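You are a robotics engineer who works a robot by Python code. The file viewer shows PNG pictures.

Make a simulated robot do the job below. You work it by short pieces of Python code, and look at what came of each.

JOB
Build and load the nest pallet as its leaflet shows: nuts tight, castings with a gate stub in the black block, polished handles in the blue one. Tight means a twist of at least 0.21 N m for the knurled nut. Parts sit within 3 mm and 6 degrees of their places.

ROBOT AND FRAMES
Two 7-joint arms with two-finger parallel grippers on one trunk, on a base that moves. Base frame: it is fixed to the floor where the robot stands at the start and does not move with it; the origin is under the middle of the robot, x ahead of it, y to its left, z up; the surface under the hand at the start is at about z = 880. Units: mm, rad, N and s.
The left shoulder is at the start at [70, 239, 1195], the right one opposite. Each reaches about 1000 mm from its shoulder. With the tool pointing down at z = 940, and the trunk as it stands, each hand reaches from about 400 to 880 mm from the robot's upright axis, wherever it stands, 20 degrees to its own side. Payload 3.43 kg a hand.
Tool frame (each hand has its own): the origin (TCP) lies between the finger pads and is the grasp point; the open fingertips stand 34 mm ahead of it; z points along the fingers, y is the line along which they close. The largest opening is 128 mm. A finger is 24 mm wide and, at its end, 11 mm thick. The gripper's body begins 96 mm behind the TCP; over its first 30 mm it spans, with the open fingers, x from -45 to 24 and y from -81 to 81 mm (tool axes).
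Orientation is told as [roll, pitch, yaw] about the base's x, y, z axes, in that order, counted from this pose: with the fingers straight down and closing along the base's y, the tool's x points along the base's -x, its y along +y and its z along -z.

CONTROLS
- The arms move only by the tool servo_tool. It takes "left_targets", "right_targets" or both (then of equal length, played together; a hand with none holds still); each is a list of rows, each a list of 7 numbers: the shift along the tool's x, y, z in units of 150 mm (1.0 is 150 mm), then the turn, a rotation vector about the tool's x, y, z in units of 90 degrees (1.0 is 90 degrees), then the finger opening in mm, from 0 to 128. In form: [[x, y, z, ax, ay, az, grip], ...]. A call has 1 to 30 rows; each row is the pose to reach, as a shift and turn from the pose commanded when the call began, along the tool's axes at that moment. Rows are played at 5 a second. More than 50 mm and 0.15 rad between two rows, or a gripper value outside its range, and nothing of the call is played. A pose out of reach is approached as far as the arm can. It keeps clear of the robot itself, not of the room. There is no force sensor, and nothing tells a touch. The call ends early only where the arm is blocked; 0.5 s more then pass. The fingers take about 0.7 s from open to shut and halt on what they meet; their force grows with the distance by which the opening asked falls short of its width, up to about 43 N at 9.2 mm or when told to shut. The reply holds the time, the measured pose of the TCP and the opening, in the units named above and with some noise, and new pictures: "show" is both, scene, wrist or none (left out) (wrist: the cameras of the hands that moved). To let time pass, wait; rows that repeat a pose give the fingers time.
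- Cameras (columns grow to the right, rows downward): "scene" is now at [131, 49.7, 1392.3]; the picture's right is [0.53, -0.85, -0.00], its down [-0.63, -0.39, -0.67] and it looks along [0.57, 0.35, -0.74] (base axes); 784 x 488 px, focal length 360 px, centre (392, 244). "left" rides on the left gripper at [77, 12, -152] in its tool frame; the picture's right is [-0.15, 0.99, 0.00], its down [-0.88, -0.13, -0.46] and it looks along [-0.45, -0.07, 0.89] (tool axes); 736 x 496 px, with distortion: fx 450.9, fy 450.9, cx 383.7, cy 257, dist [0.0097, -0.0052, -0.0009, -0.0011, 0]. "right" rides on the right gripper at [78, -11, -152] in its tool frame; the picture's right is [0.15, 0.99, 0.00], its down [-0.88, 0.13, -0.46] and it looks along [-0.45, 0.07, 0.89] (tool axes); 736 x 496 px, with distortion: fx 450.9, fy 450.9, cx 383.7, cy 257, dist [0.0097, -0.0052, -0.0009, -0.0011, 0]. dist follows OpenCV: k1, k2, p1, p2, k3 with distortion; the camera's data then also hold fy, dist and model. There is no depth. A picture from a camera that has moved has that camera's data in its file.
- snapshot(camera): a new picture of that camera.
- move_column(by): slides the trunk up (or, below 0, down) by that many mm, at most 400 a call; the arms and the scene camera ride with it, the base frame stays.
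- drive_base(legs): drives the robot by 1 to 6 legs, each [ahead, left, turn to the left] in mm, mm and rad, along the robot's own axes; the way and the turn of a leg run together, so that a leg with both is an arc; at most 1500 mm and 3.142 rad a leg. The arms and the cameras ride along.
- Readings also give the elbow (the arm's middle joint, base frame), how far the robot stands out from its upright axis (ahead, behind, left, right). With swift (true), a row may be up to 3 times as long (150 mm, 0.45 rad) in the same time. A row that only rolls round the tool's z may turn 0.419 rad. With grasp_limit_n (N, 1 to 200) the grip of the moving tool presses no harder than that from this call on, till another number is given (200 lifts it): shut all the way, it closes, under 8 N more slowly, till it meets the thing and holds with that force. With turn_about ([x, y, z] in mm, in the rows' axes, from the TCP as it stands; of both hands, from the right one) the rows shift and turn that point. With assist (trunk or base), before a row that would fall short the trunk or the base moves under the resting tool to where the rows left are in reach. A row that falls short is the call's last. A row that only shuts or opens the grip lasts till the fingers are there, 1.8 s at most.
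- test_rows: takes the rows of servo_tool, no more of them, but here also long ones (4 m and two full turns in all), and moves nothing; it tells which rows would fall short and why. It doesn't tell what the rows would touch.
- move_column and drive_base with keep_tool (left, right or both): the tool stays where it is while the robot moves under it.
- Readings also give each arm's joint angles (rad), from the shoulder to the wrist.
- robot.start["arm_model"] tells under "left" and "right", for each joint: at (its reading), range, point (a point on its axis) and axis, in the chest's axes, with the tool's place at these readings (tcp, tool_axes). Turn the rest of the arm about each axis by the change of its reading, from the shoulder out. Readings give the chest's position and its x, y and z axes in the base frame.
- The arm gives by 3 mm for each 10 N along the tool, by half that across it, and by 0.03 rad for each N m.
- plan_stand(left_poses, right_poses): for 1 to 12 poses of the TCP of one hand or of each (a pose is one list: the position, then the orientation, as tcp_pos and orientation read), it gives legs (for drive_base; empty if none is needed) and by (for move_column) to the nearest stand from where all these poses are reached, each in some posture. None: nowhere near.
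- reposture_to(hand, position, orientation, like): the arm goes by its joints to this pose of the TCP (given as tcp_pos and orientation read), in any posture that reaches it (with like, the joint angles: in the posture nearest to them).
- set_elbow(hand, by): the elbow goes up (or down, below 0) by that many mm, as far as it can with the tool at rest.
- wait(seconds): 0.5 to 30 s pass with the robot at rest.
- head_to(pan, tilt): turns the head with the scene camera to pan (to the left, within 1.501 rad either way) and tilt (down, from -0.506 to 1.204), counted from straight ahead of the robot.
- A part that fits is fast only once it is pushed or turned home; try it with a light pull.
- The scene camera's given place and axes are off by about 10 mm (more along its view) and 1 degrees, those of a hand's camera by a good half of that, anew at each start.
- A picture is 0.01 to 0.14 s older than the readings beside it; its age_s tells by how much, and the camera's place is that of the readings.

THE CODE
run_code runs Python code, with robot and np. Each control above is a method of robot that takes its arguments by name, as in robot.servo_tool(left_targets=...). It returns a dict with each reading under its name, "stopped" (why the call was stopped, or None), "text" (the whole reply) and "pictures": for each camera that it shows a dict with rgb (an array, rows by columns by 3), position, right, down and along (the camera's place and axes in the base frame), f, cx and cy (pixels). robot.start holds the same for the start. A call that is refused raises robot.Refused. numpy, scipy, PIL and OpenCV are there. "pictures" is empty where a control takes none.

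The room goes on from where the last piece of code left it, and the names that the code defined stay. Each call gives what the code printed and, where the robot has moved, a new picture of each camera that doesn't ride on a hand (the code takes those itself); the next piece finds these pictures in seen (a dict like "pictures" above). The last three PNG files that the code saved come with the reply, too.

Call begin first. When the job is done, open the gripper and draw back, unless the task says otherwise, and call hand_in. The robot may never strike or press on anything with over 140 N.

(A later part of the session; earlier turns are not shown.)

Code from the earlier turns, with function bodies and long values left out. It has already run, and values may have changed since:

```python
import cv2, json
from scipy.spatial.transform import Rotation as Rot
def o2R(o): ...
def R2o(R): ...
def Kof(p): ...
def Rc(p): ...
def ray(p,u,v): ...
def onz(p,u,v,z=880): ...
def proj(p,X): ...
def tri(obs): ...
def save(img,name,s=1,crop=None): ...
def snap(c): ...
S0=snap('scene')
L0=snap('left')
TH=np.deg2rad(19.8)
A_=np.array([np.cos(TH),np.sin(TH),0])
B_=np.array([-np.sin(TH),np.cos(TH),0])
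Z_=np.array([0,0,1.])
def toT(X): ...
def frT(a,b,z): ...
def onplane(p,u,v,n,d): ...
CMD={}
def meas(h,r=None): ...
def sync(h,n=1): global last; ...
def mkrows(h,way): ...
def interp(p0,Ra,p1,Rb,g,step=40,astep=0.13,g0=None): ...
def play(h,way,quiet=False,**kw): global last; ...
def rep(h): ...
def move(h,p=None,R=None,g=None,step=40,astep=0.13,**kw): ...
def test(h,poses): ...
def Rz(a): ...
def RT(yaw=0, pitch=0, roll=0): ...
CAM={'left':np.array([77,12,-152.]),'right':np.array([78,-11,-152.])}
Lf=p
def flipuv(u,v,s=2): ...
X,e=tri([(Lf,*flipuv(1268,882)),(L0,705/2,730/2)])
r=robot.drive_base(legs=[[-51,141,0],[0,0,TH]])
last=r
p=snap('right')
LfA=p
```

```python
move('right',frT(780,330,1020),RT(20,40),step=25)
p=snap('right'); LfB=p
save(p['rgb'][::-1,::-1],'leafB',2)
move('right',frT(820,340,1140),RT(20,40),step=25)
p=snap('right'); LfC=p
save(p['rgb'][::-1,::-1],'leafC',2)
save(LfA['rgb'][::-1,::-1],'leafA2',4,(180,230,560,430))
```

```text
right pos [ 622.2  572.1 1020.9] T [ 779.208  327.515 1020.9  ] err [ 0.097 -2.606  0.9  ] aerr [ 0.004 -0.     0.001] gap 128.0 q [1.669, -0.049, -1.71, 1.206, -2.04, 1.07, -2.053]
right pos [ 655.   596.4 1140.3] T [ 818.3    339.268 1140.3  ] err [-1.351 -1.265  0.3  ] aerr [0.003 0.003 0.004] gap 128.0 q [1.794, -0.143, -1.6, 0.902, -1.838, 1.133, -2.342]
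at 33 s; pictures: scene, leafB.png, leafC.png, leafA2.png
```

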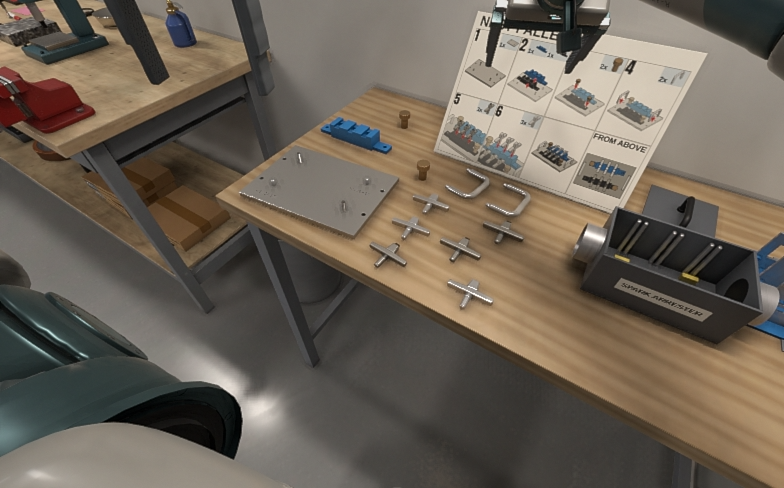

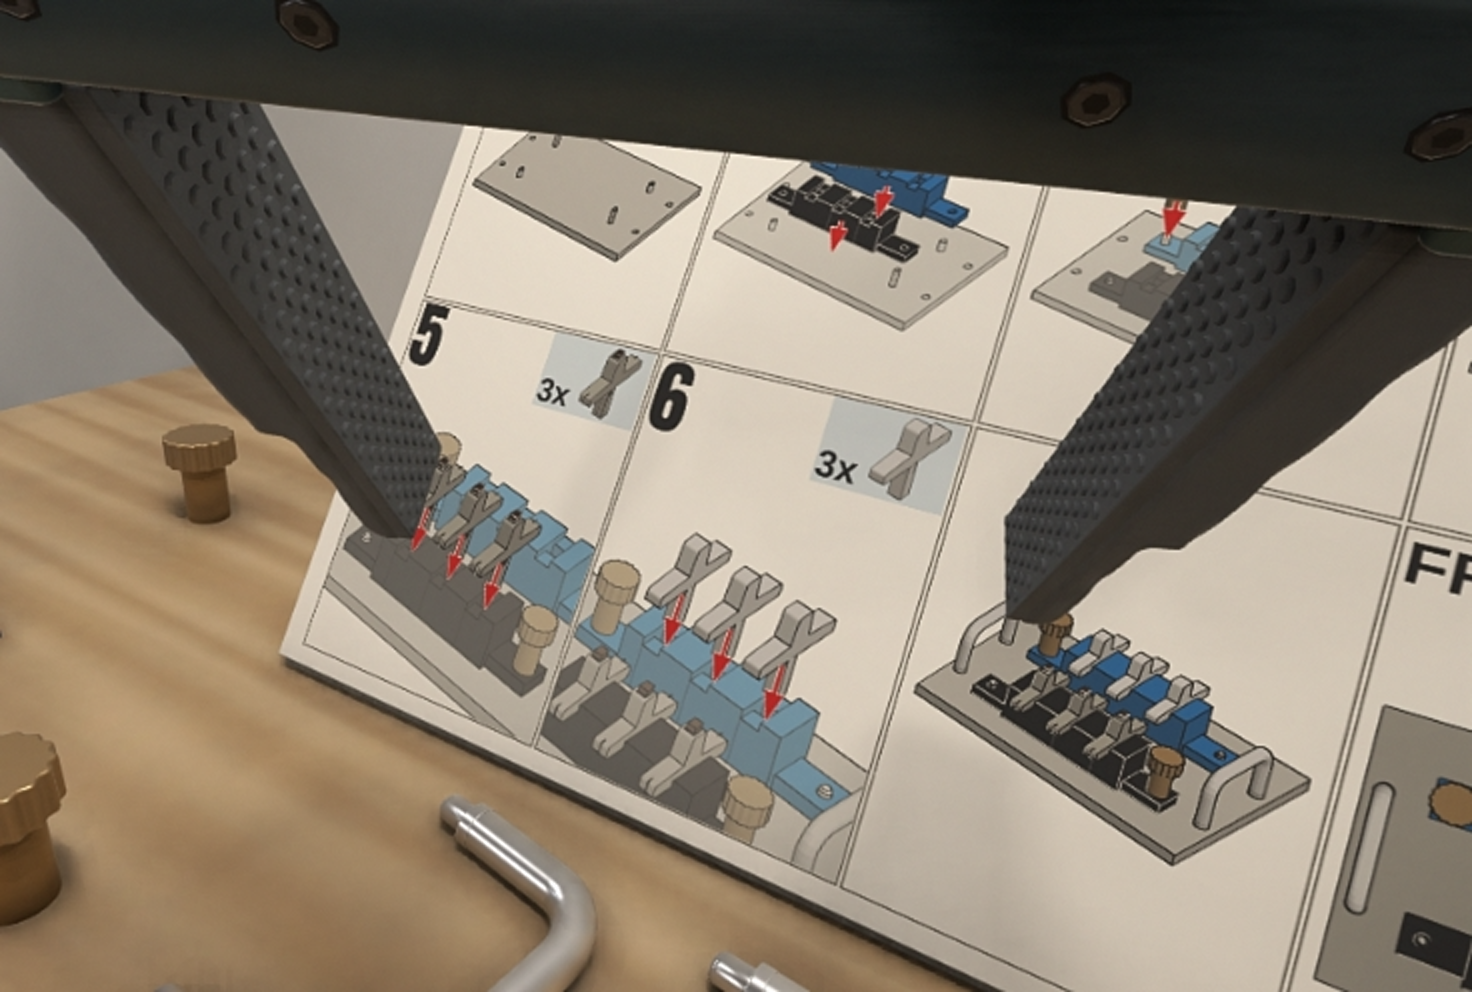

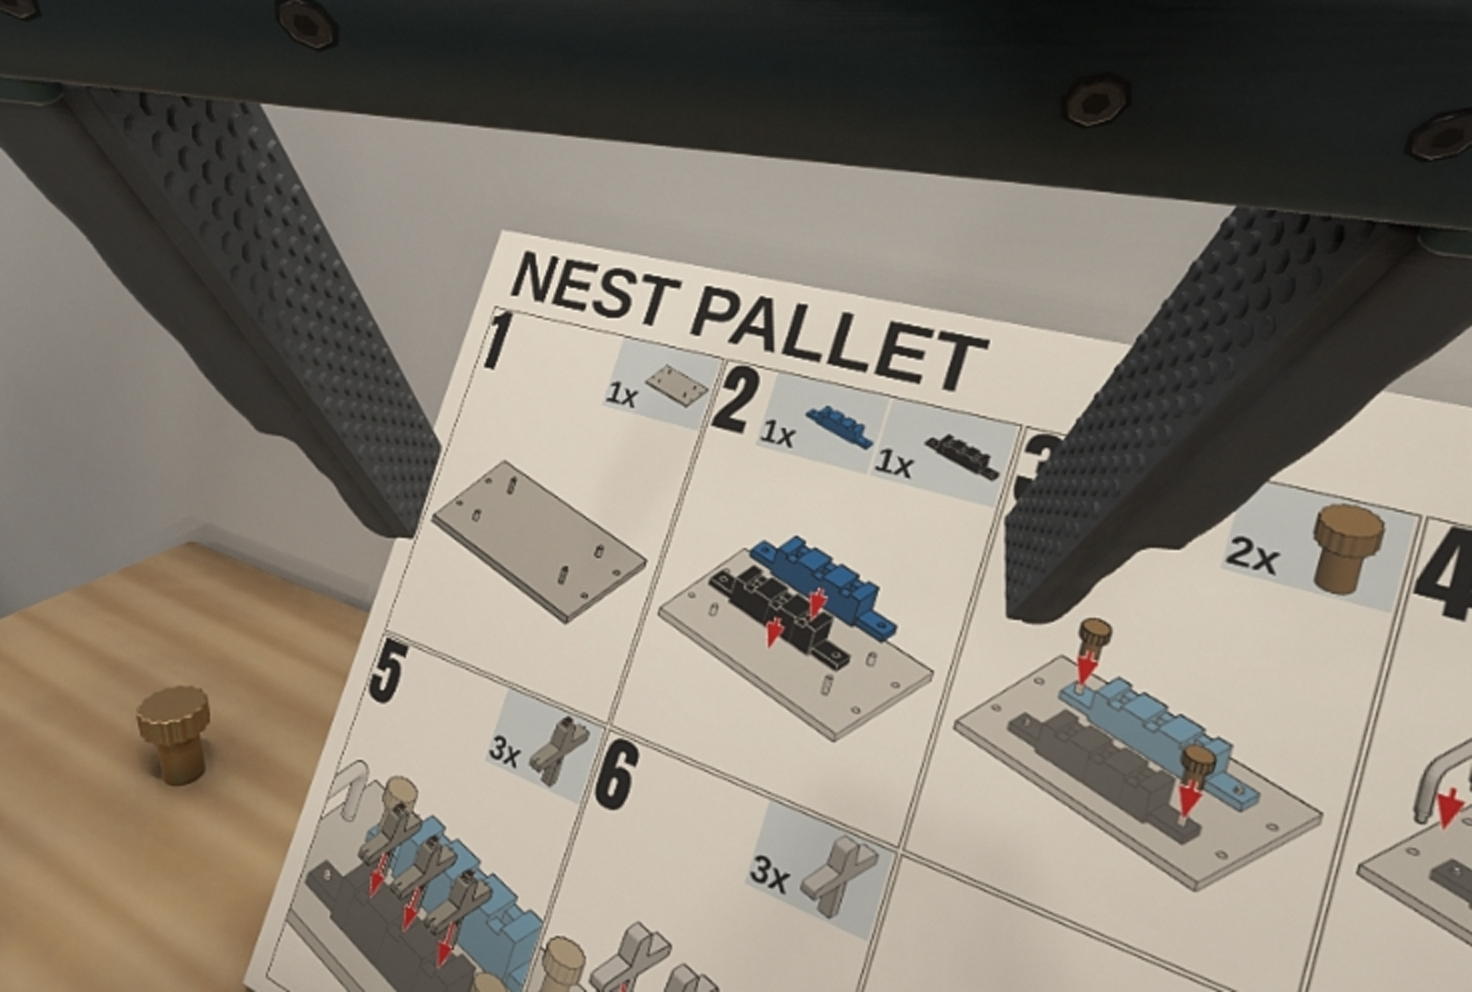

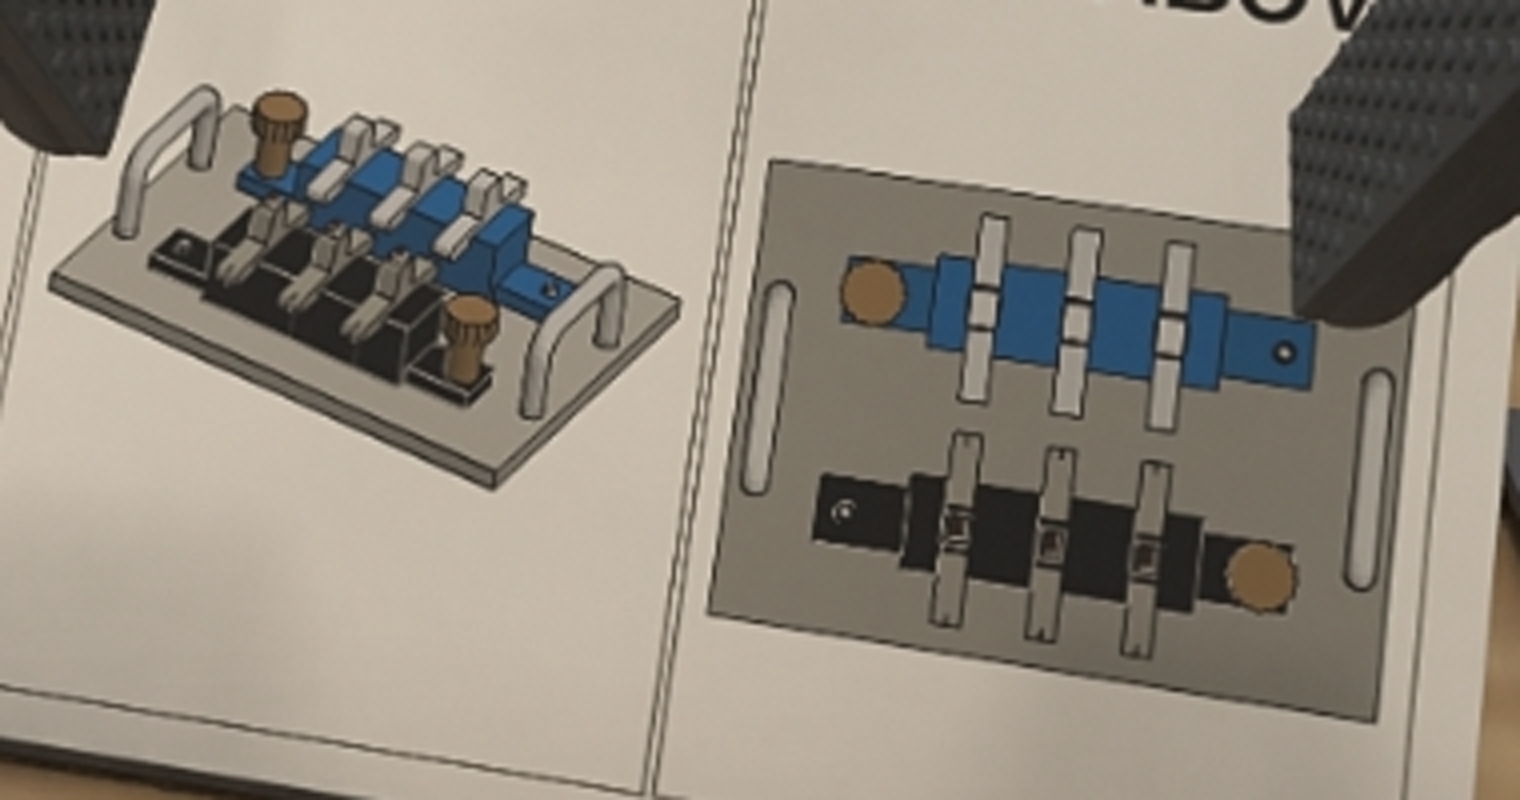

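```python
move('right',frT(720,200,1200),RT(0,0))
robot.head_to(pan=-0.5,tilt=0.8)
for b in [0,-120,-200]:
    move('right',frT(690,b,1150),RT(0,0)); print(toT(last['right_elbow']))
p=snap('right'); Bk0=p; save(p['rgb'][::-1,::-1],'r',2)
```

```text
right pos [ 610.   431.3 1200.8] T [ 720.035  199.172 1200.8  ] err [ 0.313 -0.767  0.8  ] aerr [-0.     0.001  0.003] gap 128.0 q [1.904, -0.103, -1.484, 0.649, -1.405, 1.861, -2.344]
right pos [ 649.9  233.  1149.6] T [ 690.404   -0.921 1149.6  ] err [ 0.692 -0.729 -0.4  ] aerr [-0.001  0.002  0.003] gap 128.0 q [1.859, 0.438, -1.543, 1.304, -1.354, 1.78, -2.243]
[ 457.899 -239.04  1311.1  ]
right pos [ 687.   119.3 1149.6] T [ 686.797 -120.466 1149.6  ] err [-2.856 -1.523 -0.4  ] aerr [0.002 0.002 0.003] gap 128.0 q [1.855, 0.639, -1.532, 1.34, -1.389, 1.819, -2.407]
[ 422.558 -317.72  1298.   ]
right pos [ 716.    42.9 1149.1] T [ 688.202 -202.173 1149.1  ] err [-0.955 -2.653 -0.9  ] aerr [0.001 0.003 0.003] gap 128.0 q [1.866, 0.744, -1.553, 1.295, -1.417, 1.834, -2.56]
[ 394.104 -354.241 1291.8  ]
at 44 s; pictures: scene, r.png
```

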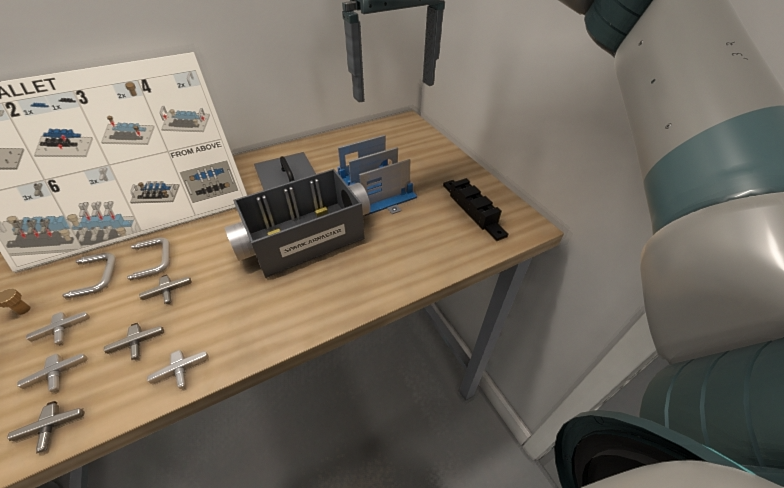

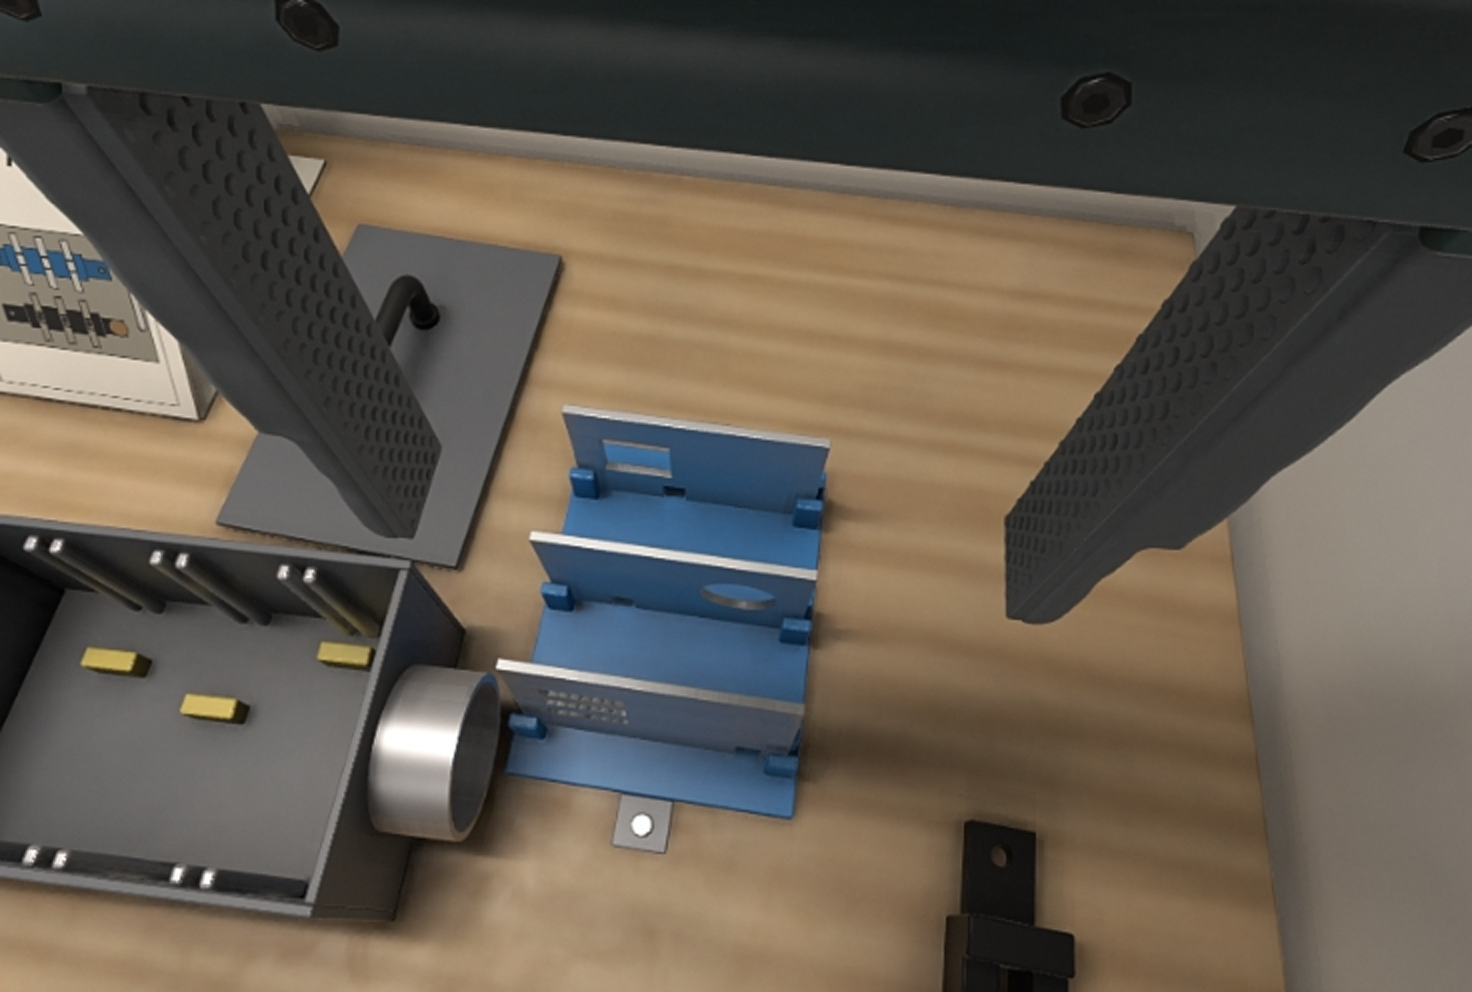

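```python
S1=seen['scene']
for uv in [(567,236),(416,110)]: print(toT(onz(S1,*uv)))
for uv in [(520,445),(440,330)]: print(toT(onz(S1,*uv,z=0)))
for uv in [(1195,235),(1280,960),(1000,853)]: print(toT(onz(Bk0,*flipuv(*uv))))
r=robot.drive_base(legs=[[0,120,0]],keep_tool='right'); last=r
print(r['text']); print(toT(last['right_elbow']))
r=robot.set_elbow(hand='right',by=150); last=r
print(r['text']); print(toT(last['right_elbow']))
sync('left',2);sync('right',3)
```

```text
[ 425.543 -454.831  880.   ]
[1048.758 -468.3    880.   ]
[ 247.885 -465.565    0.   ]
[ 761.33  -470.088    0.   ]
[1028.631 -451.82   880.   ]
[ 637.616 -447.778  880.   ]
[ 661.352 -335.089  880.   ]
time_s: 46.7
left_tcp_pos: [111.8, 810.4, 1222.3]
left_orientation: [0.001, -0.005, 0.697]
left_finger_gap: 128.2
left_joint angles: [0.117, 2.142, 0.222, 2.049, 2.224, -1.583, 0.86]
left_elbow: [-229.2, 834.6, 1435.8]
right_tcp_pos: [716.5, 42.6, 1149.6]
right_orientation: [0.002, 0.002, 0.349]
right_finger_gap: 128.0
right_joint angles: [1.868, 0.843, -1.557, 1.124, -1.491, 1.866, -2.841]
right_elbow: [436.7, -127.9, 1287.5]
trunk travel left (down, up): [-676.0, 264.0]
robot x, y, heading: [-89.2, 251.5, 0.35]
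stands out: [735.0, 299.0, 684.0, 608.0]
chest position: [-89.5, 252.5, 1194.9]
chest axes: [[0.9383, 0.3459, -0.0031], [-0.3459, 0.9383, 0.0001], [0.003, 0.001, 1.0]]
head pan, tilt: [-0.499, 0.801]
[ 367.558 -268.266 1287.5  ]
time_s: 48.9
left_tcp_pos: [111.8, 810.6, 1222.2]
left_orientation: [0.001, -0.005, 0.697]
left_finger_gap: 128.2
left_joint angles: [0.115, 2.142, 0.222, 2.049, 2.224, -1.583, 0.86]
left_elbow: [-229.2, 834.6, 1435.8]
right_tcp_pos: [716.0, 42.8, 1149.6]
right_orientation: [0.002, 0.002, 0.349]
right_finger_gap: 128.0
right_joint angles: [2.297, 0.682, -2.525, 1.122, -0.892, 1.461, -3.004]
right_elbow: [404.7, -93.8, 1405.1]
right hand out of reach, approached as far as the arm can: row 1
trunk travel left (down, up): [-676.0, 264.0]
robot x, y, heading: [-89.2, 251.4, 0.35]
stands out: [732.0, 299.0, 684.0, 579.0]
chest position: [-89.6, 252.7, 1195.0]
chest axes: [[0.9383, 0.3458, -0.003], [-0.3458, 0.9383, -0.0002], [0.0028, 0.0012, 1.0]]
head pan, tilt: [-0.499, 0.801]
[ 349.001 -225.342 1405.1  ]
at 51 s; pictures: scene
```

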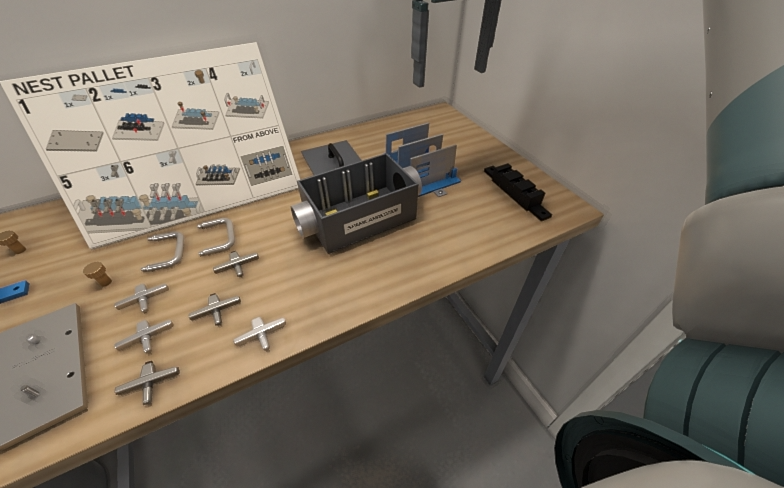

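```python
move('right',R=RT(-90));move('right',R=RT(-180)); print(toT(last['right_elbow']),last['stands out'])
move('right',frT(620,-270,1120)); print(toT(last['right_elbow']),last['stands out'])
p=snap('right'); Bk1=p; save(p['rgb'],'r',2)
```

```text
right pos [ 716.5   43.  1149.1] T [ 688.707 -202.248 1149.1  ] err [ 0.5  0.2 -0.3] aerr [-0.003  0.003  0.003] gap 128.0 q [2.147, 0.785, -2.142, 1.122, -1.159, 1.621, -1.332]
right pos [ 716.    42.9 1149.1] T [ 688.202 -202.173 1149.1  ] err [ 0.   0.1 -0.3] aerr [-0.004 -0.003 -0.004] gap 128.0 q [2.157, 0.787, -2.157, 1.131, -1.152, 1.609, 0.243]
[ 348.677 -252.221 1361.6  ] [787.0, 299.0, 684.0, 606.0]
right pos [ 674.9  -42.6 1120.6] T [ 620.57  -268.696 1120.6  ] err [0.095 1.42  0.6  ] aerr [ 0.    -0.    -0.002] gap 128.0 q [2.227, 1.011, -2.185, 1.335, -1.241, 1.609, 0.236]
[ 284.623 -318.545 1333.3  ] [719.0, 299.0, 684.0, 668.0]
at 59 s; pictures: scene, r.png
```

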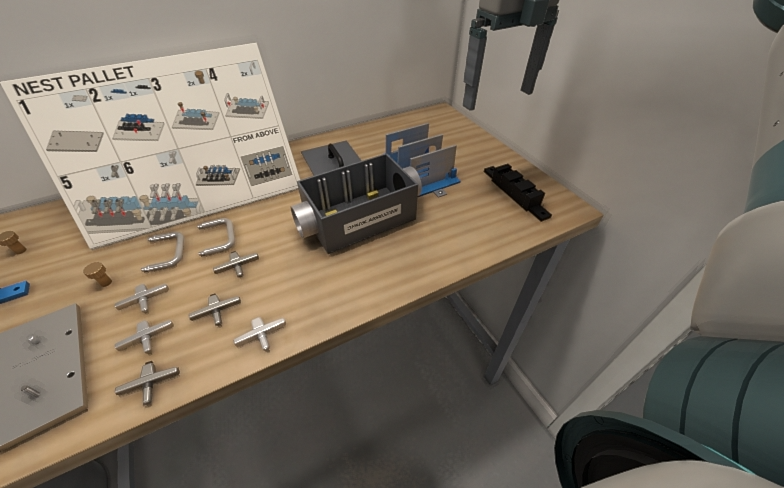

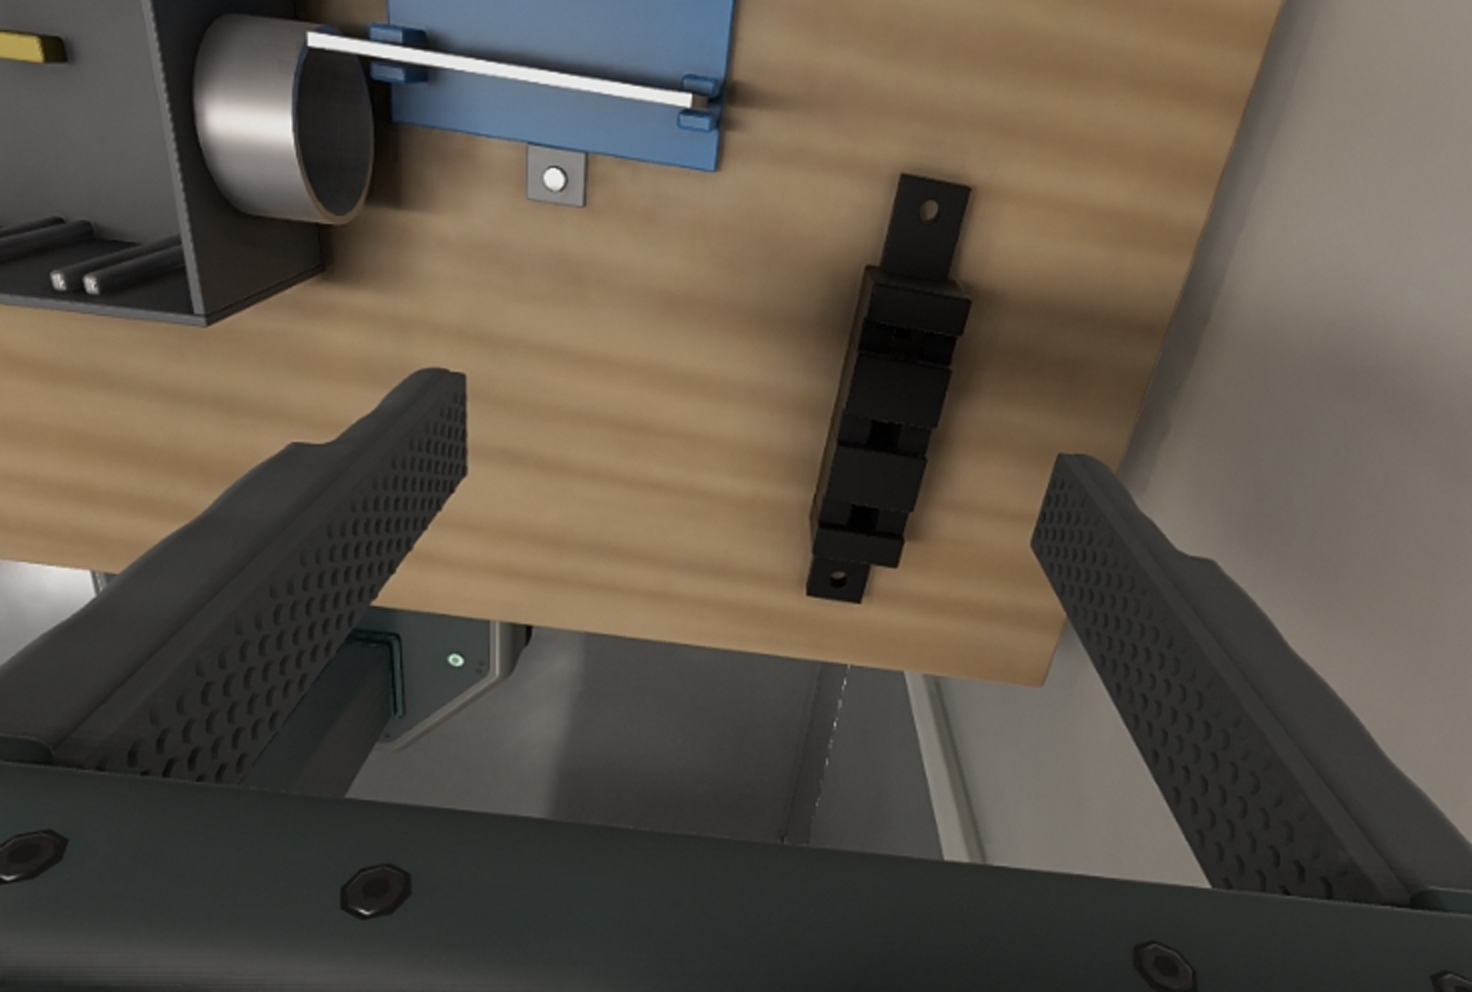

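```python
def rd(h,n=3):
    # averaged reading of pose at rest
    global last
    ps=[];Rs=[]
    for i in range(n):
        last=robot.wait(seconds=0.5); p,R=meas(h); ps.append(p);Rs.append(R)
    return np.mean(ps,0),Rot.from_matrix(Rs).mean().as_matrix(),np.array(ps),Rot.from_matrix(Rs)
move('right',frT(600,0,1200))
move('right',frT(600,200,1150),RT(-90))
P,R,ps,Rs=rd('right',10)
print(ps.std(0),(Rs*Rot.from_matrix(R).inv()).as_rotvec().std(0))
cs=[snap('right') for i in range(5)]
for c in cs: print(R.T@(c['position']-P),R.T@c['right'],R.T@c['along'])
print(last['right_joint angles'],last['chest position'])
save(cs[0],'r',2)
```

```text
right pos [ 565.8  202.8 1200.9] T [ 601.046   -0.847 1200.9  ] err [ 1.272 -0.443  0.9  ] aerr [-0.002 -0.001 -0.003] gap 128.0 q [2.3, 0.693, -2.047, 1.611, -1.035, 1.587, 0.798]
right pos [ 495.2  391.9 1149.8] T [ 598.676  200.988 1149.8  ] err [-1.581  0.481 -0.2  ] aerr [-0.004 -0.005 -0.004] gap 128.0 q [2.051, 0.384, -1.768, 1.599, -1.134, 1.555, -0.391]
[0.   0.03 0.05] [0. 0. 0.]
[  77.248   -9.619 -152.368] [ 0.146  0.989 -0.   ] [-0.451  0.067  0.89 ]
[  77.248   -9.619 -152.368] [ 0.146  0.989 -0.   ] [-0.451  0.067  0.89 ]
[  77.248   -9.619 -152.368] [ 0.146  0.989 -0.   ] [-0.451  0.067  0.89 ]
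[  77.248   -9.619 -152.368] [ 0.146  0.989 -0.   ] [-0.451  0.067  0.89 ]
[  77.248   -9.619 -152.368] [ 0.146  0.989 -0.   ] [-0.451  0.067  0.89 ]
[2.051, 0.382, -1.768, 1.599, -1.134, 1.555, -0.389] [-90.3, 253.2, 1197.1]
at 70 s; pictures: scene, r.png
```

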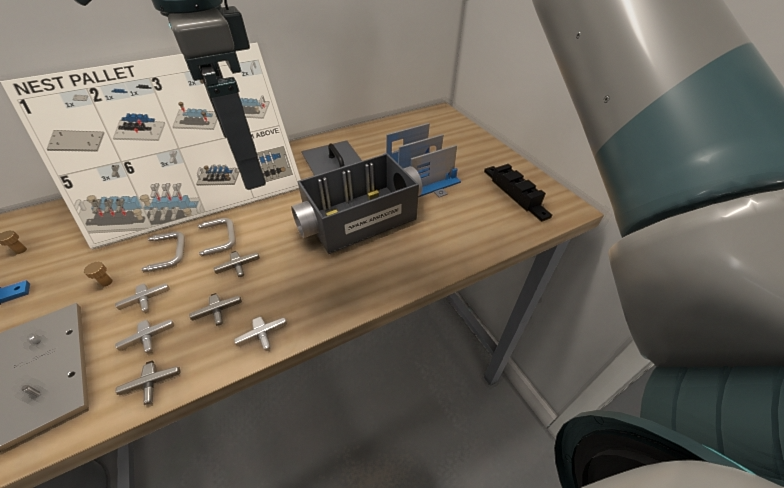

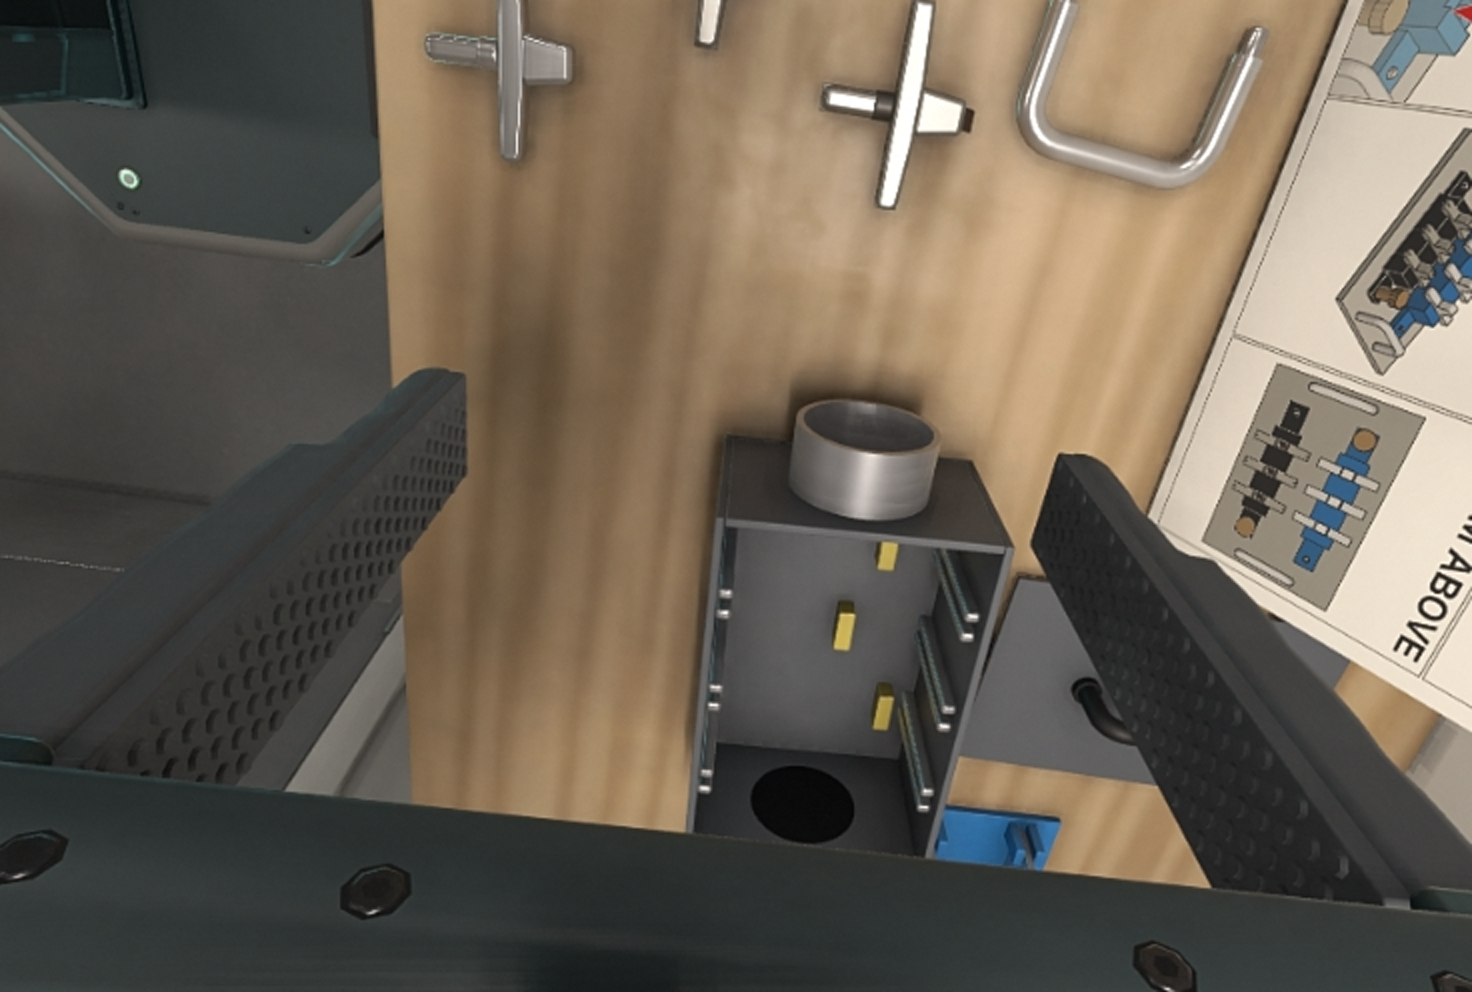

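```python
def orth(M):
    U,_,Vt=np.linalg.svd(M); return U@Vt
RTC={'right':orth(np.array([[0.146,0.989,0],[-0.881,0.130,-0.455],[-0.451,0.067,0.89]]).T),
     'left':orth(np.array([[-0.146,0.989,0],[-0.881,-0.130,-0.455],[-0.451,-0.067,0.89]]).T)}
def lookpose(h,target,dist,tilt,az,roll,aim=(0,-0.15)):
    # tool z-ish direction by tilt from vertical towards azimuth az (table frame), roll about view axis
    R=RT(az,tilt)
    d=RTC[h]@np.array([aim[0],aim[1],1]); d/=np.linalg.norm(d)
    want=R@np.array([0,0,1.])
    # rotate so that d goes to want
    dw=R@d; ax=np.cross(dw,want); R=Rot.from_rotvec(ax/np.linalg.norm(ax)*np.arccos(dw@want)).as_matrix()@R
    R=Rot.from_rotvec(want*np.deg2rad(roll)).as_matrix()@R
    c=np.array(target)-want*dist
    return c-R@CAM[h],R
Lc=frT(865,250,985)
specs=[(370,45,0,90),(370,55,25,90),(380,35,20,130),(380,50,10,170),(390,55,-20,140),(350,35,-20,90),(370,60,-15,50),(370,50,30,40),(360,45,0,10),(420,65,10,0),(330,50,5,70)]
poses=[lookpose('right',Lc,*s) for s in specs]
for (p,R) in poses:
    tip=toT(p+34*R[:,2]); print(toT(p),'tip gap',(817+(tip[2]-886)*0.5-tip[0])*0.9)
test('right',poses[:6])
```

```text
[ 725.324  223.922 1129.343] tip gap 161.75012473620018
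[ 728.638  157.64  1102.895] tip gap 151.50386626856763
[ 747.966  183.887 1149.538] tip gap 153.58333741248995
[ 691.404  211.492 1101.286] tip gap 176.93271125209571
[ 678.793  297.245 1097.037] tip gap 185.3753450006969
[ 761.156  260.045 1135.021] tip gap 132.1979700503362
[ 701.697  275.272 1102.121] tip gap 168.20152457376057
[ 751.184  167.852 1131.02 ] tip gap 144.9171906826441
[ 748.627  248.721 1138.503] tip gap 147.8378851005892
[ 651.404  215.688 1114.64 ] tip gap 219.30018481106737
[ 751.999  216.648 1097.588] tip gap 124.19602812267415
every row is in reach
at 70 s; pictures: scene
```

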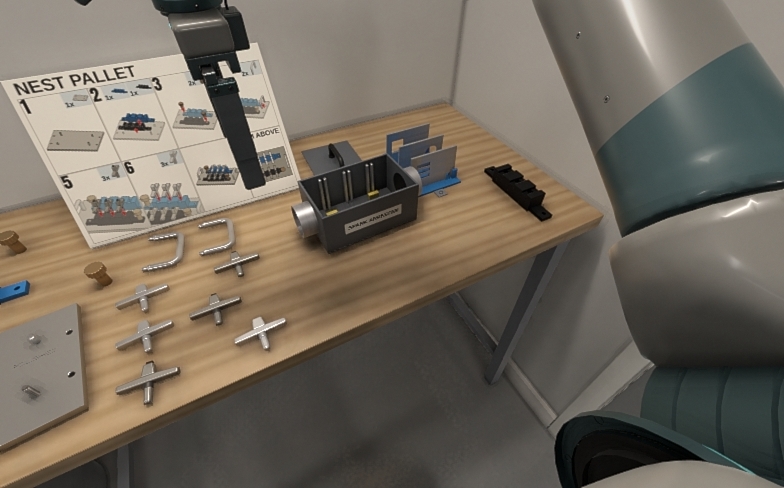

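```python
def shot(h):
    global last
    last=robot.wait(seconds=0.5)
    p=dict(snap(h)); p['tcp'],p['R']=meas(h); p['q']=last[h+'_joint angles']; p['hand']=h; p['gap']=last[h+'_finger_gap']; p['cmd']=(CMD[h][0].copy(),CMD[h][1].copy())
    return p
CALR=[]
for (p,R) in poses:
    r=move('right',p,R,quiet=True)
    if r['stopped']: break
    s=shot('right'); CALR.append(s)
    print(s['R'].T@(s['position']-s['tcp']),Rot.from_matrix(s['R'].T@Rc(s)@RTC['right'].T).as_rotvec(),s['tcp']-p,Rot.from_matrix(s['R']@R.T).as_rotvec())
ims=[cv2.resize(s['rgb'],None,fx=0.5,fy=0.5) for s in CALR]
while len(ims)%4: ims.append(ims[0]*0)
save(np.vstack([np.hstack(ims[i:i+4]) for i in range(0,len(ims),4)]),'cal')
```

```text
[  77.318  -12.145 -153.327] [ 0.    -0.002 -0.001] [1.907 0.221 0.957] [-0.003 -0.001  0.   ]
[  75.785  -11.41  -153.35 ] [ 0.    -0.001 -0.002] [-0.663 -0.138 -0.795] [ 0.    -0.002 -0.001]
[  76.07   -12.253 -152.638] [0.001 0.001 0.001] [ 1.343 -0.18   0.162] [-0.008 -0.005 -0.003]
[  77.971  -11.638 -152.15 ] [ 0.    -0.001 -0.   ] [ 1.512  0.706 -0.286] [-0.003 -0.003 -0.001]
[  76.42    -9.643 -152.297] [ 0.003 -0.001 -0.001] [-0.475  2.094  0.163] [-0.    -0.005 -0.004]
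[  77.548  -11.531 -152.538] [-0.     0.001  0.003] [-0.97   1.896  0.579] [-0.005 -0.001  0.001]
[  77.488  -12.737 -151.967] [ 0.001 -0.001 -0.   ] [0.932 1.411 0.879] [-0. -0.  0.]
[  79.564  -11.689 -150.908] [-0.001 -0.     0.001] [-0.317  0.017  1.88 ] [ 0.003 -0.004  0.001]
[  78.04   -10.336 -151.712] [0.    0.    0.001] [ 0.683 -0.005  2.397] [ 0.001 -0.005 -0.004]
[  77.564  -10.683 -152.074] [ 0.002  0.003 -0.   ] [ 3.168 -1.192 -0.14 ] [ 0.003 -0.004  0.002]
[  76.539  -12.663 -151.127] [-0.001 -0.     0.001] [ 1.545 -0.271 -0.388] [-0.003 -0.003 -0.004]
at 98 s; pictures: scene, cal.png
```

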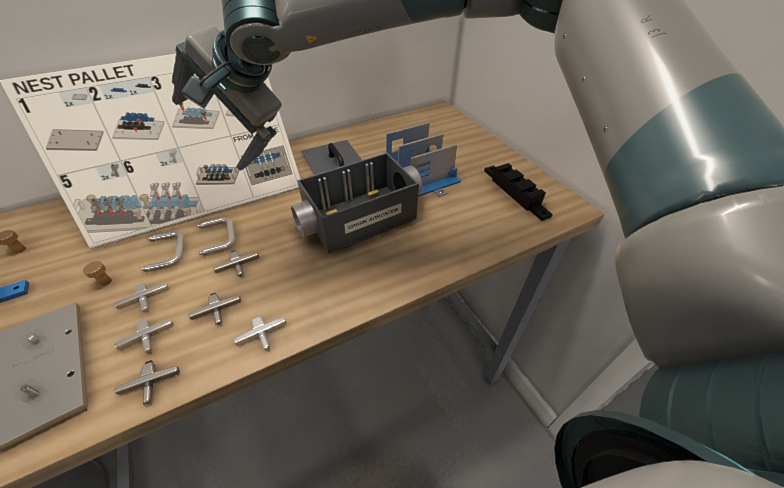

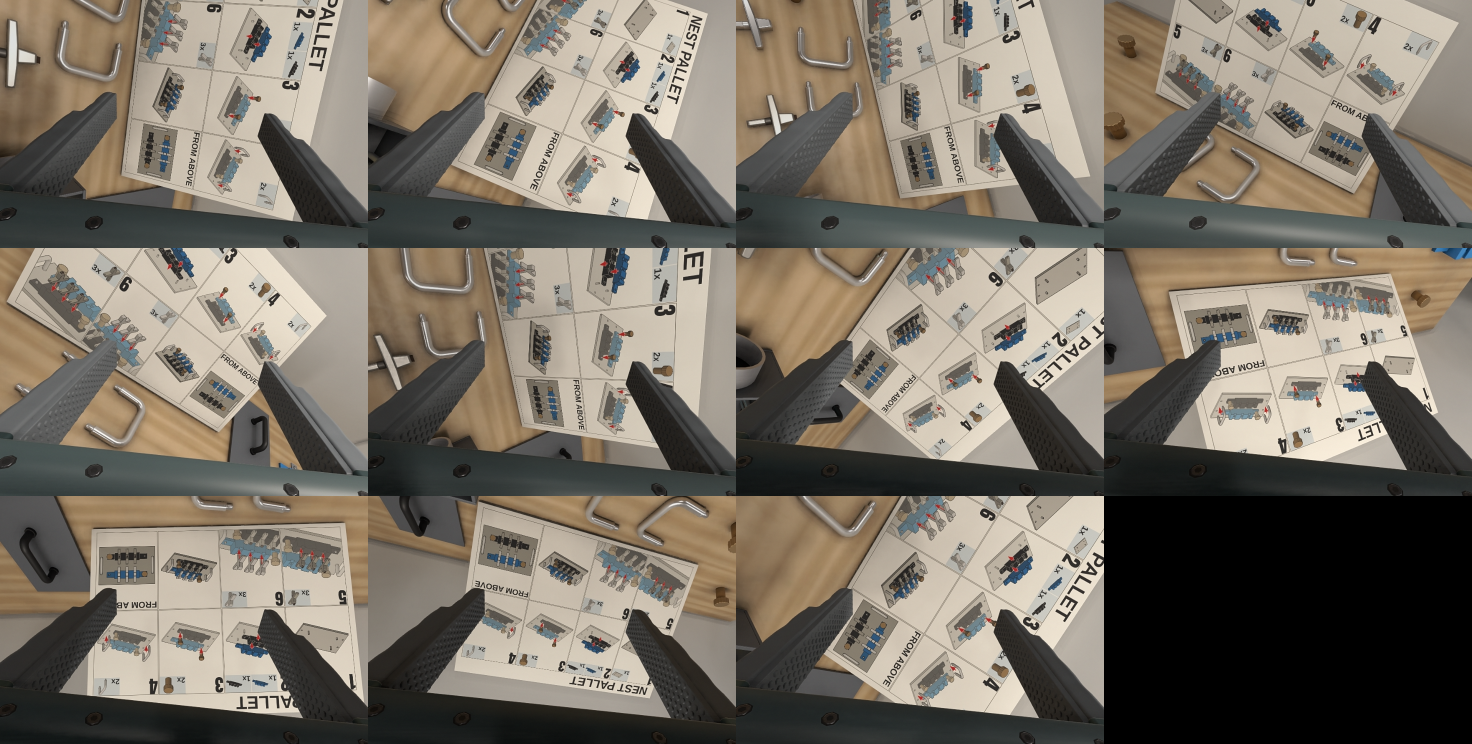

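```python
from scipy.optimize import least_squares
from scipy.sparse import lil_matrix
def fingermask(h):
    m=np.full((496,736),255,np.uint8)
    poly=np.array([[0,325],[140,213],[185,205],[210,176],[240,180],[240,245],[125,392],[595,435],[508,275],[525,220],[550,220],[615,270],[736,410],[736,496],[0,496]])
    if h=='left':
        poly=np.array([[0,420],[135,272],[170,260],[210,220],[238,220],[255,275],[165,425],[622,378],[520,240],[520,178],[555,176],[620,210],[736,305],[736,496],[0,496]])
    cv2.fillPoly(m,[poly],0); return cv2.erode(m,np.ones((9,9),np.uint8))
LO=frT(817,520,886); LU=-B_; LV=(0.5*A_+Z_)/np.linalg.norm([0.5,1])
def rectify(p,O,U,V,w,hh,s,mask=None):
    uu,vv=np.meshgrid(np.arange(int(w*s))/s,np.arange(int(hh*s))/s)
    X=O+uu[...,None]*U+vv[...,None]*V
    uv=projf(p,X.reshape(-1,3)).reshape(uu.shape+(2,)).astype(np.float32)
    im=cv2.remap(p['rgb'],uv[...,0],uv[...,1],cv2.INTER_CUBIC)
    if mask is not None: return im,cv2.remap(mask,uv[...,0],uv[...,1],cv2.INTER_NEAREST),uv
    return im
def projc(Xc,p):
    K,D=Kof(p); x=Xc[:,0]/Xc[:,2];y=Xc[:,1]/Xc[:,2];r2=x*x+y*y
    k=1+D[0]*r2+D[1]*r2*r2
    xd=x*k+2*D[2]*x*y+D[3]*(r2+2*x*x); yd=y*k+D[2]*(r2+2*y*y)+2*D[3]*x*y
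    return np.stack([K[0,0]*xd+K[0,2],K[1,1]*yd+K[1,2]],1)
def projf(p,X): return projc((np.atleast_2d(X)-p['position'])@Rc(p),p)
def tracks(CAL,h,s=1.6):
    rec=[rectify(p,LO,LU,LV,450,310,s,fingermask(h)) for p in CAL]
    gs=[cv2.cvtColor(r[0],cv2.COLOR_RGB2GRAY) for r in rec]
    gs=[cv2.GaussianBlur(g,(0,0),0.8) for g in gs]
    # candidate points from each reference, no duplicates
    pts=[];obs=[]
    sift=cv2.SIFT_create()
    kd=[sift.detectAndCompute(g,cv2.erode(r[1],np.ones((15,15),np.uint8))) for g,r in zip(gs,rec)]
    ref=int(np.argmax([len(k[0]) for k in kd])); Hs=[]
    for k,d in kd:
        m=cv2.BFMatcher().knnMatch(kd[ref][1],d,k=2); m=[a for a,b in m if a.distance<0.75*b.distance]
        a=np.float32([kd[ref][0][x.queryIdx].pt for x in m]);b=np.float32([k[x.trainIdx].pt for x in m])
        ok=np.linalg.norm(a-b,axis=1)<30
        H,_=cv2.findHomography(a[ok],b[ok],cv2.RANSAC,1.5);Hs.append(H)
    sz=gs[0].shape[::-1]
    W=[cv2.warpPerspective(g,H,sz,flags=cv2.INTER_CUBIC|cv2.WARP_INVERSE_MAP) for g,H in zip(gs,Hs)]
    M=[cv2.erode(cv2.warpPerspective(r[1],H,sz,flags=cv2.INTER_NEAREST|cv2.WARP_INVERSE_MAP),np.ones((25,25),np.uint8)) for r,H in zip(rec,Hs)]
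    mm=M[ref].copy(); mm[:25]=0;mm[-25:]=0;mm[:,:40]=0;mm[:,-35:]=0
    c=cv2.goodFeaturesToTrack(W[ref],250,0.03,12,mask=mm,blockSize=7)
    for i,(w,m,H,r) in enumerate(zip(W,M,Hs,rec)):
        w2=np.clip(w.astype(float)*(cv2.GaussianBlur(W[ref].astype(float),(0,0),20)+1)/(cv2.GaussianBlur(w.astype(float),(0,0),20)+1),0,255).astype(np.uint8)
        n,st,er=cv2.calcOpticalFlowPyrLK(W[ref],w2,c,c.copy(),winSize=(21,21),maxLevel=0,flags=cv2.OPTFLOW_USE_INITIAL_FLOW)
        q=cv2.perspectiveTransform(n,H)[:,0]
        uv=projf(CAL[i],LO+q[:,:1]/s*LU+q[:,1:]/s*LV)
        for j in range(len(c)):
            if st[j] and m[int(c[j,0,1]),int(c[j,0,0])] and np.linalg.norm(n[j]-c[j])<2: obs.append((i,j,*uv[j]))
    return np.array(obs),c[:,0]/s
def handeye(CAL,obs,c,mode):
    I=obs[:,0].astype(int);J=obs[:,1].astype(int);n=len(CAL);h=CAL[0]['hand']
    if mode=='cam': base=[(np.array(p['position']),Rc(p)) for p in CAL]
    elif mode=='tcp': base=[(p['tcp']+p['R']@CAM[h],p['R']@RTC[h]) for p in CAL]
    else: base=[(p['cmd'][0]+p['cmd'][1]@CAM[h],p['cmd'][1]@RTC[h]) for p in CAL]
    N=np.cross(LU,LV)
    def f(x):
        dR=Rot.from_rotvec(x[3:6]).as_matrix(); e=x[9:9+6*n].reshape(n,6); P2=x[9+6*n:].reshape(-1,2)
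        X=LO+P2[:,:1]*LU+P2[:,1:]*LV+(x[6]+x[7]*(P2[:,:1]-200)/100+x[8]*(P2[:,1:]-150)/100)*N
        C=np.array([b[0]+b[1]@x[:3] for b in base])+e[:,:3]
        RR=np.array([b[1]@dR@Rot.from_rotvec(ee[3:]).as_matrix() for b,ee in zip(base,e)])
        Xc=np.einsum('ni,nij->nj',X[J]-C[I],RR[I])
        return np.concatenate([((projc(Xc,CAL[0])-obs[:,2:])/0.25).ravel(),(e[:,:3]/0.5).ravel(),(e[:,3:]/0.001).ravel()])
    x0=np.concatenate([np.zeros(9+6*n),c.ravel()])
    r=least_squares(f,x0,loss='soft_l1',x_scale='jac',max_nfev=25)
    x=r.x;e=x[9:9+6*n].reshape(n,6)
    cov=np.linalg.pinv(r.jac.T@r.jac)
    print(mode,'cost',r.cost,'rms',np.sqrt(np.mean(r.fun[:2*len(obs)]**2))*0.25,'dt',x[:3],'dr(deg)',np.rad2deg(x[3:6]),'sd',np.sqrt(np.diag(cov))[:3],'\n pose res',e[:,:3].std(0),e[:,3:].std(0)*1000,x[6:9])
    return x
obsR,cR=tracks(CALR,'right');print(len(obsR),len(cR))
XR={m:handeye(CALR,obsR,cR,m) for m in ['cam','tcp','cmd']}
```

```text
2074 250
cam cost 972.0928809605252 rms 0.2015564196736473 dt [ 0.092 -0.114  0.213] dr(deg) [ 0.02  -0.02  -0.008] sd [0.43  1.279 6.216] 
 pose res [1.502 1.657 1.178] [3.856 1.328 2.769] [-0.258  1.129 -4.725]
tcp cost 348.40300276272126 rms 0.09607388508791544 dt [ 0.749 -0.136  0.308] dr(deg) [ 0.082 -0.137 -0.016] sd [0.752 1.081 6.267] 
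 pose res [1.483 1.796 1.325] [3.959 2.192 1.697] [-1.251  1.335 -5.539]
cmd cost 779.8447310965728 rms 0.17548829458556364 dt [ 0.206 -0.168  0.11 ] dr(deg) [ 0.022 -0.012 -0.018] sd [0.423 0.81  4.722] 
 pose res [1.254 0.753 0.782] [3.901 2.007 2.64 ] [-0.274  0.956 -5.125]
at 98 s; pictures: none, as the robot has not moved
```

```python
def gn(f,x0,it=10,nrob=0,eps=1e-5):
    x=x0.copy();lam=1e-6
    for k in range(it):
        r=f(x);J=np.stack([(f(x+eps*e)-r)/eps for e in np.eye(len(x))],1)
        w=np.ones(len(r))
        if k>2 and nrob: w[:nrob]=1/np.sqrt(1+(r[:nrob]/1.5)**2)
        H=(J*w[:,None]**2).T@J;g=(J*w[:,None]**2).T@r
        x=x-np.linalg.solve(H+1e-9*np.eye(len(x)),g)
    return x,f(x),np.linalg.pinv(H)
def handeye(CAL,obs,c,mode,sp=0.5,sr=0.001):
    I=obs[:,0].astype(int);J=obs[:,1].astype(int);n=len(CAL);h=CAL[0]['hand']
    if mode=='cam': base=[(np.array(p['position']),Rc(p)) for p in CAL]
    elif mode=='tcp': base=[(p['tcp']+p['R']@CAM[h],p['R']@RTC[h]) for p in CAL]
    else: base=[(p['cmd'][0]+p['cmd'][1]@CAM[h],p['cmd'][1]@RTC[h]) for p in CAL]
    N=np.cross(LU,LV);bp=np.array([b[0] for b in base]);bR=np.array([b[1] for b in base])
    def f(x):
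        dR=Rot.from_rotvec(x[3:6]).as_matrix(); e=x[9:9+6*n].reshape(n,6); P2=x[9+6*n:].reshape(-1,2)
        X=LO+P2[:,:1]*LU+P2[:,1:]*LV+(x[6]+x[7]*(P2[:,:1]-200)/100+x[8]*(P2[:,1:]-150)/100)*N
        C=bp+bR@x[:3]+e[:,:3]
        RR=bR@dR@Rot.from_rotvec(e[:,3:]).as_matrix()
        Xc=np.einsum('ni,nij->nj',X[J]-C[I],RR[I])
        return np.concatenate([((projc(Xc,CAL[0])-obs[:,2:])/0.15).ravel(),(e[:,:3]/sp).ravel(),(e[:,3:]/sr).ravel(),x[:3]/5])
    x,r,cov=gn(f,np.concatenate([np.zeros(9+6*n),c.ravel()]),7,2*len(obs))
    e=x[9:9+6*n].reshape(n,6)
    print(mode,'rms',np.sqrt(np.mean(r[:2*len(obs)]**2))*0.15,'dt',x[:3],'dr(deg)',np.rad2deg(x[3:6]),'sd',np.sqrt(np.diag(cov))[:3],np.rad2deg(np.sqrt(np.diag(cov))[3:6]),'\n pose res',e[:,:3].std(0),e[:,3:].std(0)*1000,x[6:9])
    return x
XR={m:handeye(CALR,obsR,cR,m) for m in ['cam','tcp','cmd']}
```

```text
cam rms 0.0888946410341269 dt [ 3.288 -2.184  0.038] dr(deg) [ 0.349 -0.484  0.299] sd [0.203 0.416 2.369] [0.024 0.026 0.059] 
 pose res [0.857 0.477 0.493] [0.769 0.573 0.799] [-7.68   1.598 -6.126]
tcp rms 0.08881939870203909 dt [ 3.208 -1.782  1.7  ] dr(deg) [ 0.372 -0.481  0.197] sd [0.203 0.416 2.367] [0.024 0.026 0.059] 
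 pose res [0.698 0.392 0.452] [0.691 0.788 1.011] [-8.325  1.51  -6.089]
cmd rms 0.08899297019831472 dt [ 2.376 -1.596 -2.126] dr(deg) [ 0.214 -0.464  0.31 ] sd [0.203 0.412 2.371] [0.024 0.026 0.059] 
 pose res [0.66  0.577 0.665] [1.431 1.639 1.421] [-5.823  1.489 -6.255]
at 98 s; pictures: none, as the robot has not moved
```

```python
HE={'right':(np.array([3.25,-2.0,0.8]),np.deg2rad([0.36,-0.48,0.25]))}
def tcam(h):
    dt,dr=HE[h]; return CAM[h]+RTC[h]@dt, RTC[h]@Rot.from_rotvec(dr).as_matrix()
def ptool(p,X,h='right'):
    c,R=tcam(h); return projc((np.atleast_2d(X)-c)@R,p)
FG=[]
for g in [128,80,40,10]:
    move('right',g=g,quiet=True); s=shot('right');FG.append(s)
def cropmark(img,c,r,s,pts=()):
    x0,y0=int(round(c[0]))-r,int(round(c[1]))-r
    pad=cv2.copyMakeBorder(img,200,200,200,200,cv2.BORDER_CONSTANT)
    im=cv2.resize(pad[y0+200:y0+200+2*r,x0+200:x0+200+2*r],None,fx=s,fy=s,interpolation=cv2.INTER_CUBIC)
    for q in pts:
        cv2.circle(im,(int(((q[0]-x0+0.5)*s-0.5)*16),int(((q[1]-y0+0.5)*s-0.5)*16)),2*16,(255,0,0),-1,cv2.LINE_AA,4)
    cv2.putText(im,f'{x0},{y0}',(3,12),0,0.45,(0,255,0),1)
    return im
rows=[[],[]]
for s in FG:
    for k,sg in enumerate([-1,1]):
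        uv=ptool(s,[[12,sg*s['gap']/2,34],[-12,sg*s['gap']/2,34]]); print(s['gap'],uv.ravel())
        rows[k].append(cropmark(s['rgb'],uv.mean(0),38,5,uv))
save(np.vstack([np.hstack(r) for r in rows]),'fg')
```

```text
128.0 [233.032 186.245 233.65  237.373]
128.0 [526.091 225.558 511.644 272.786]
80.2 [289.623 193.888 287.242 244.221]
80.2 [473.093 218.499 461.292 266.392]
40.2 [336.262 200.17  331.444 249.861]
40.2 [428.188 212.5   418.654 260.97 ]
10.4 [370.607 204.785 364.015 254.013]
10.4 [394.386 207.974 386.574 256.887]
at 102 s; pictures: scene, fg.png
```

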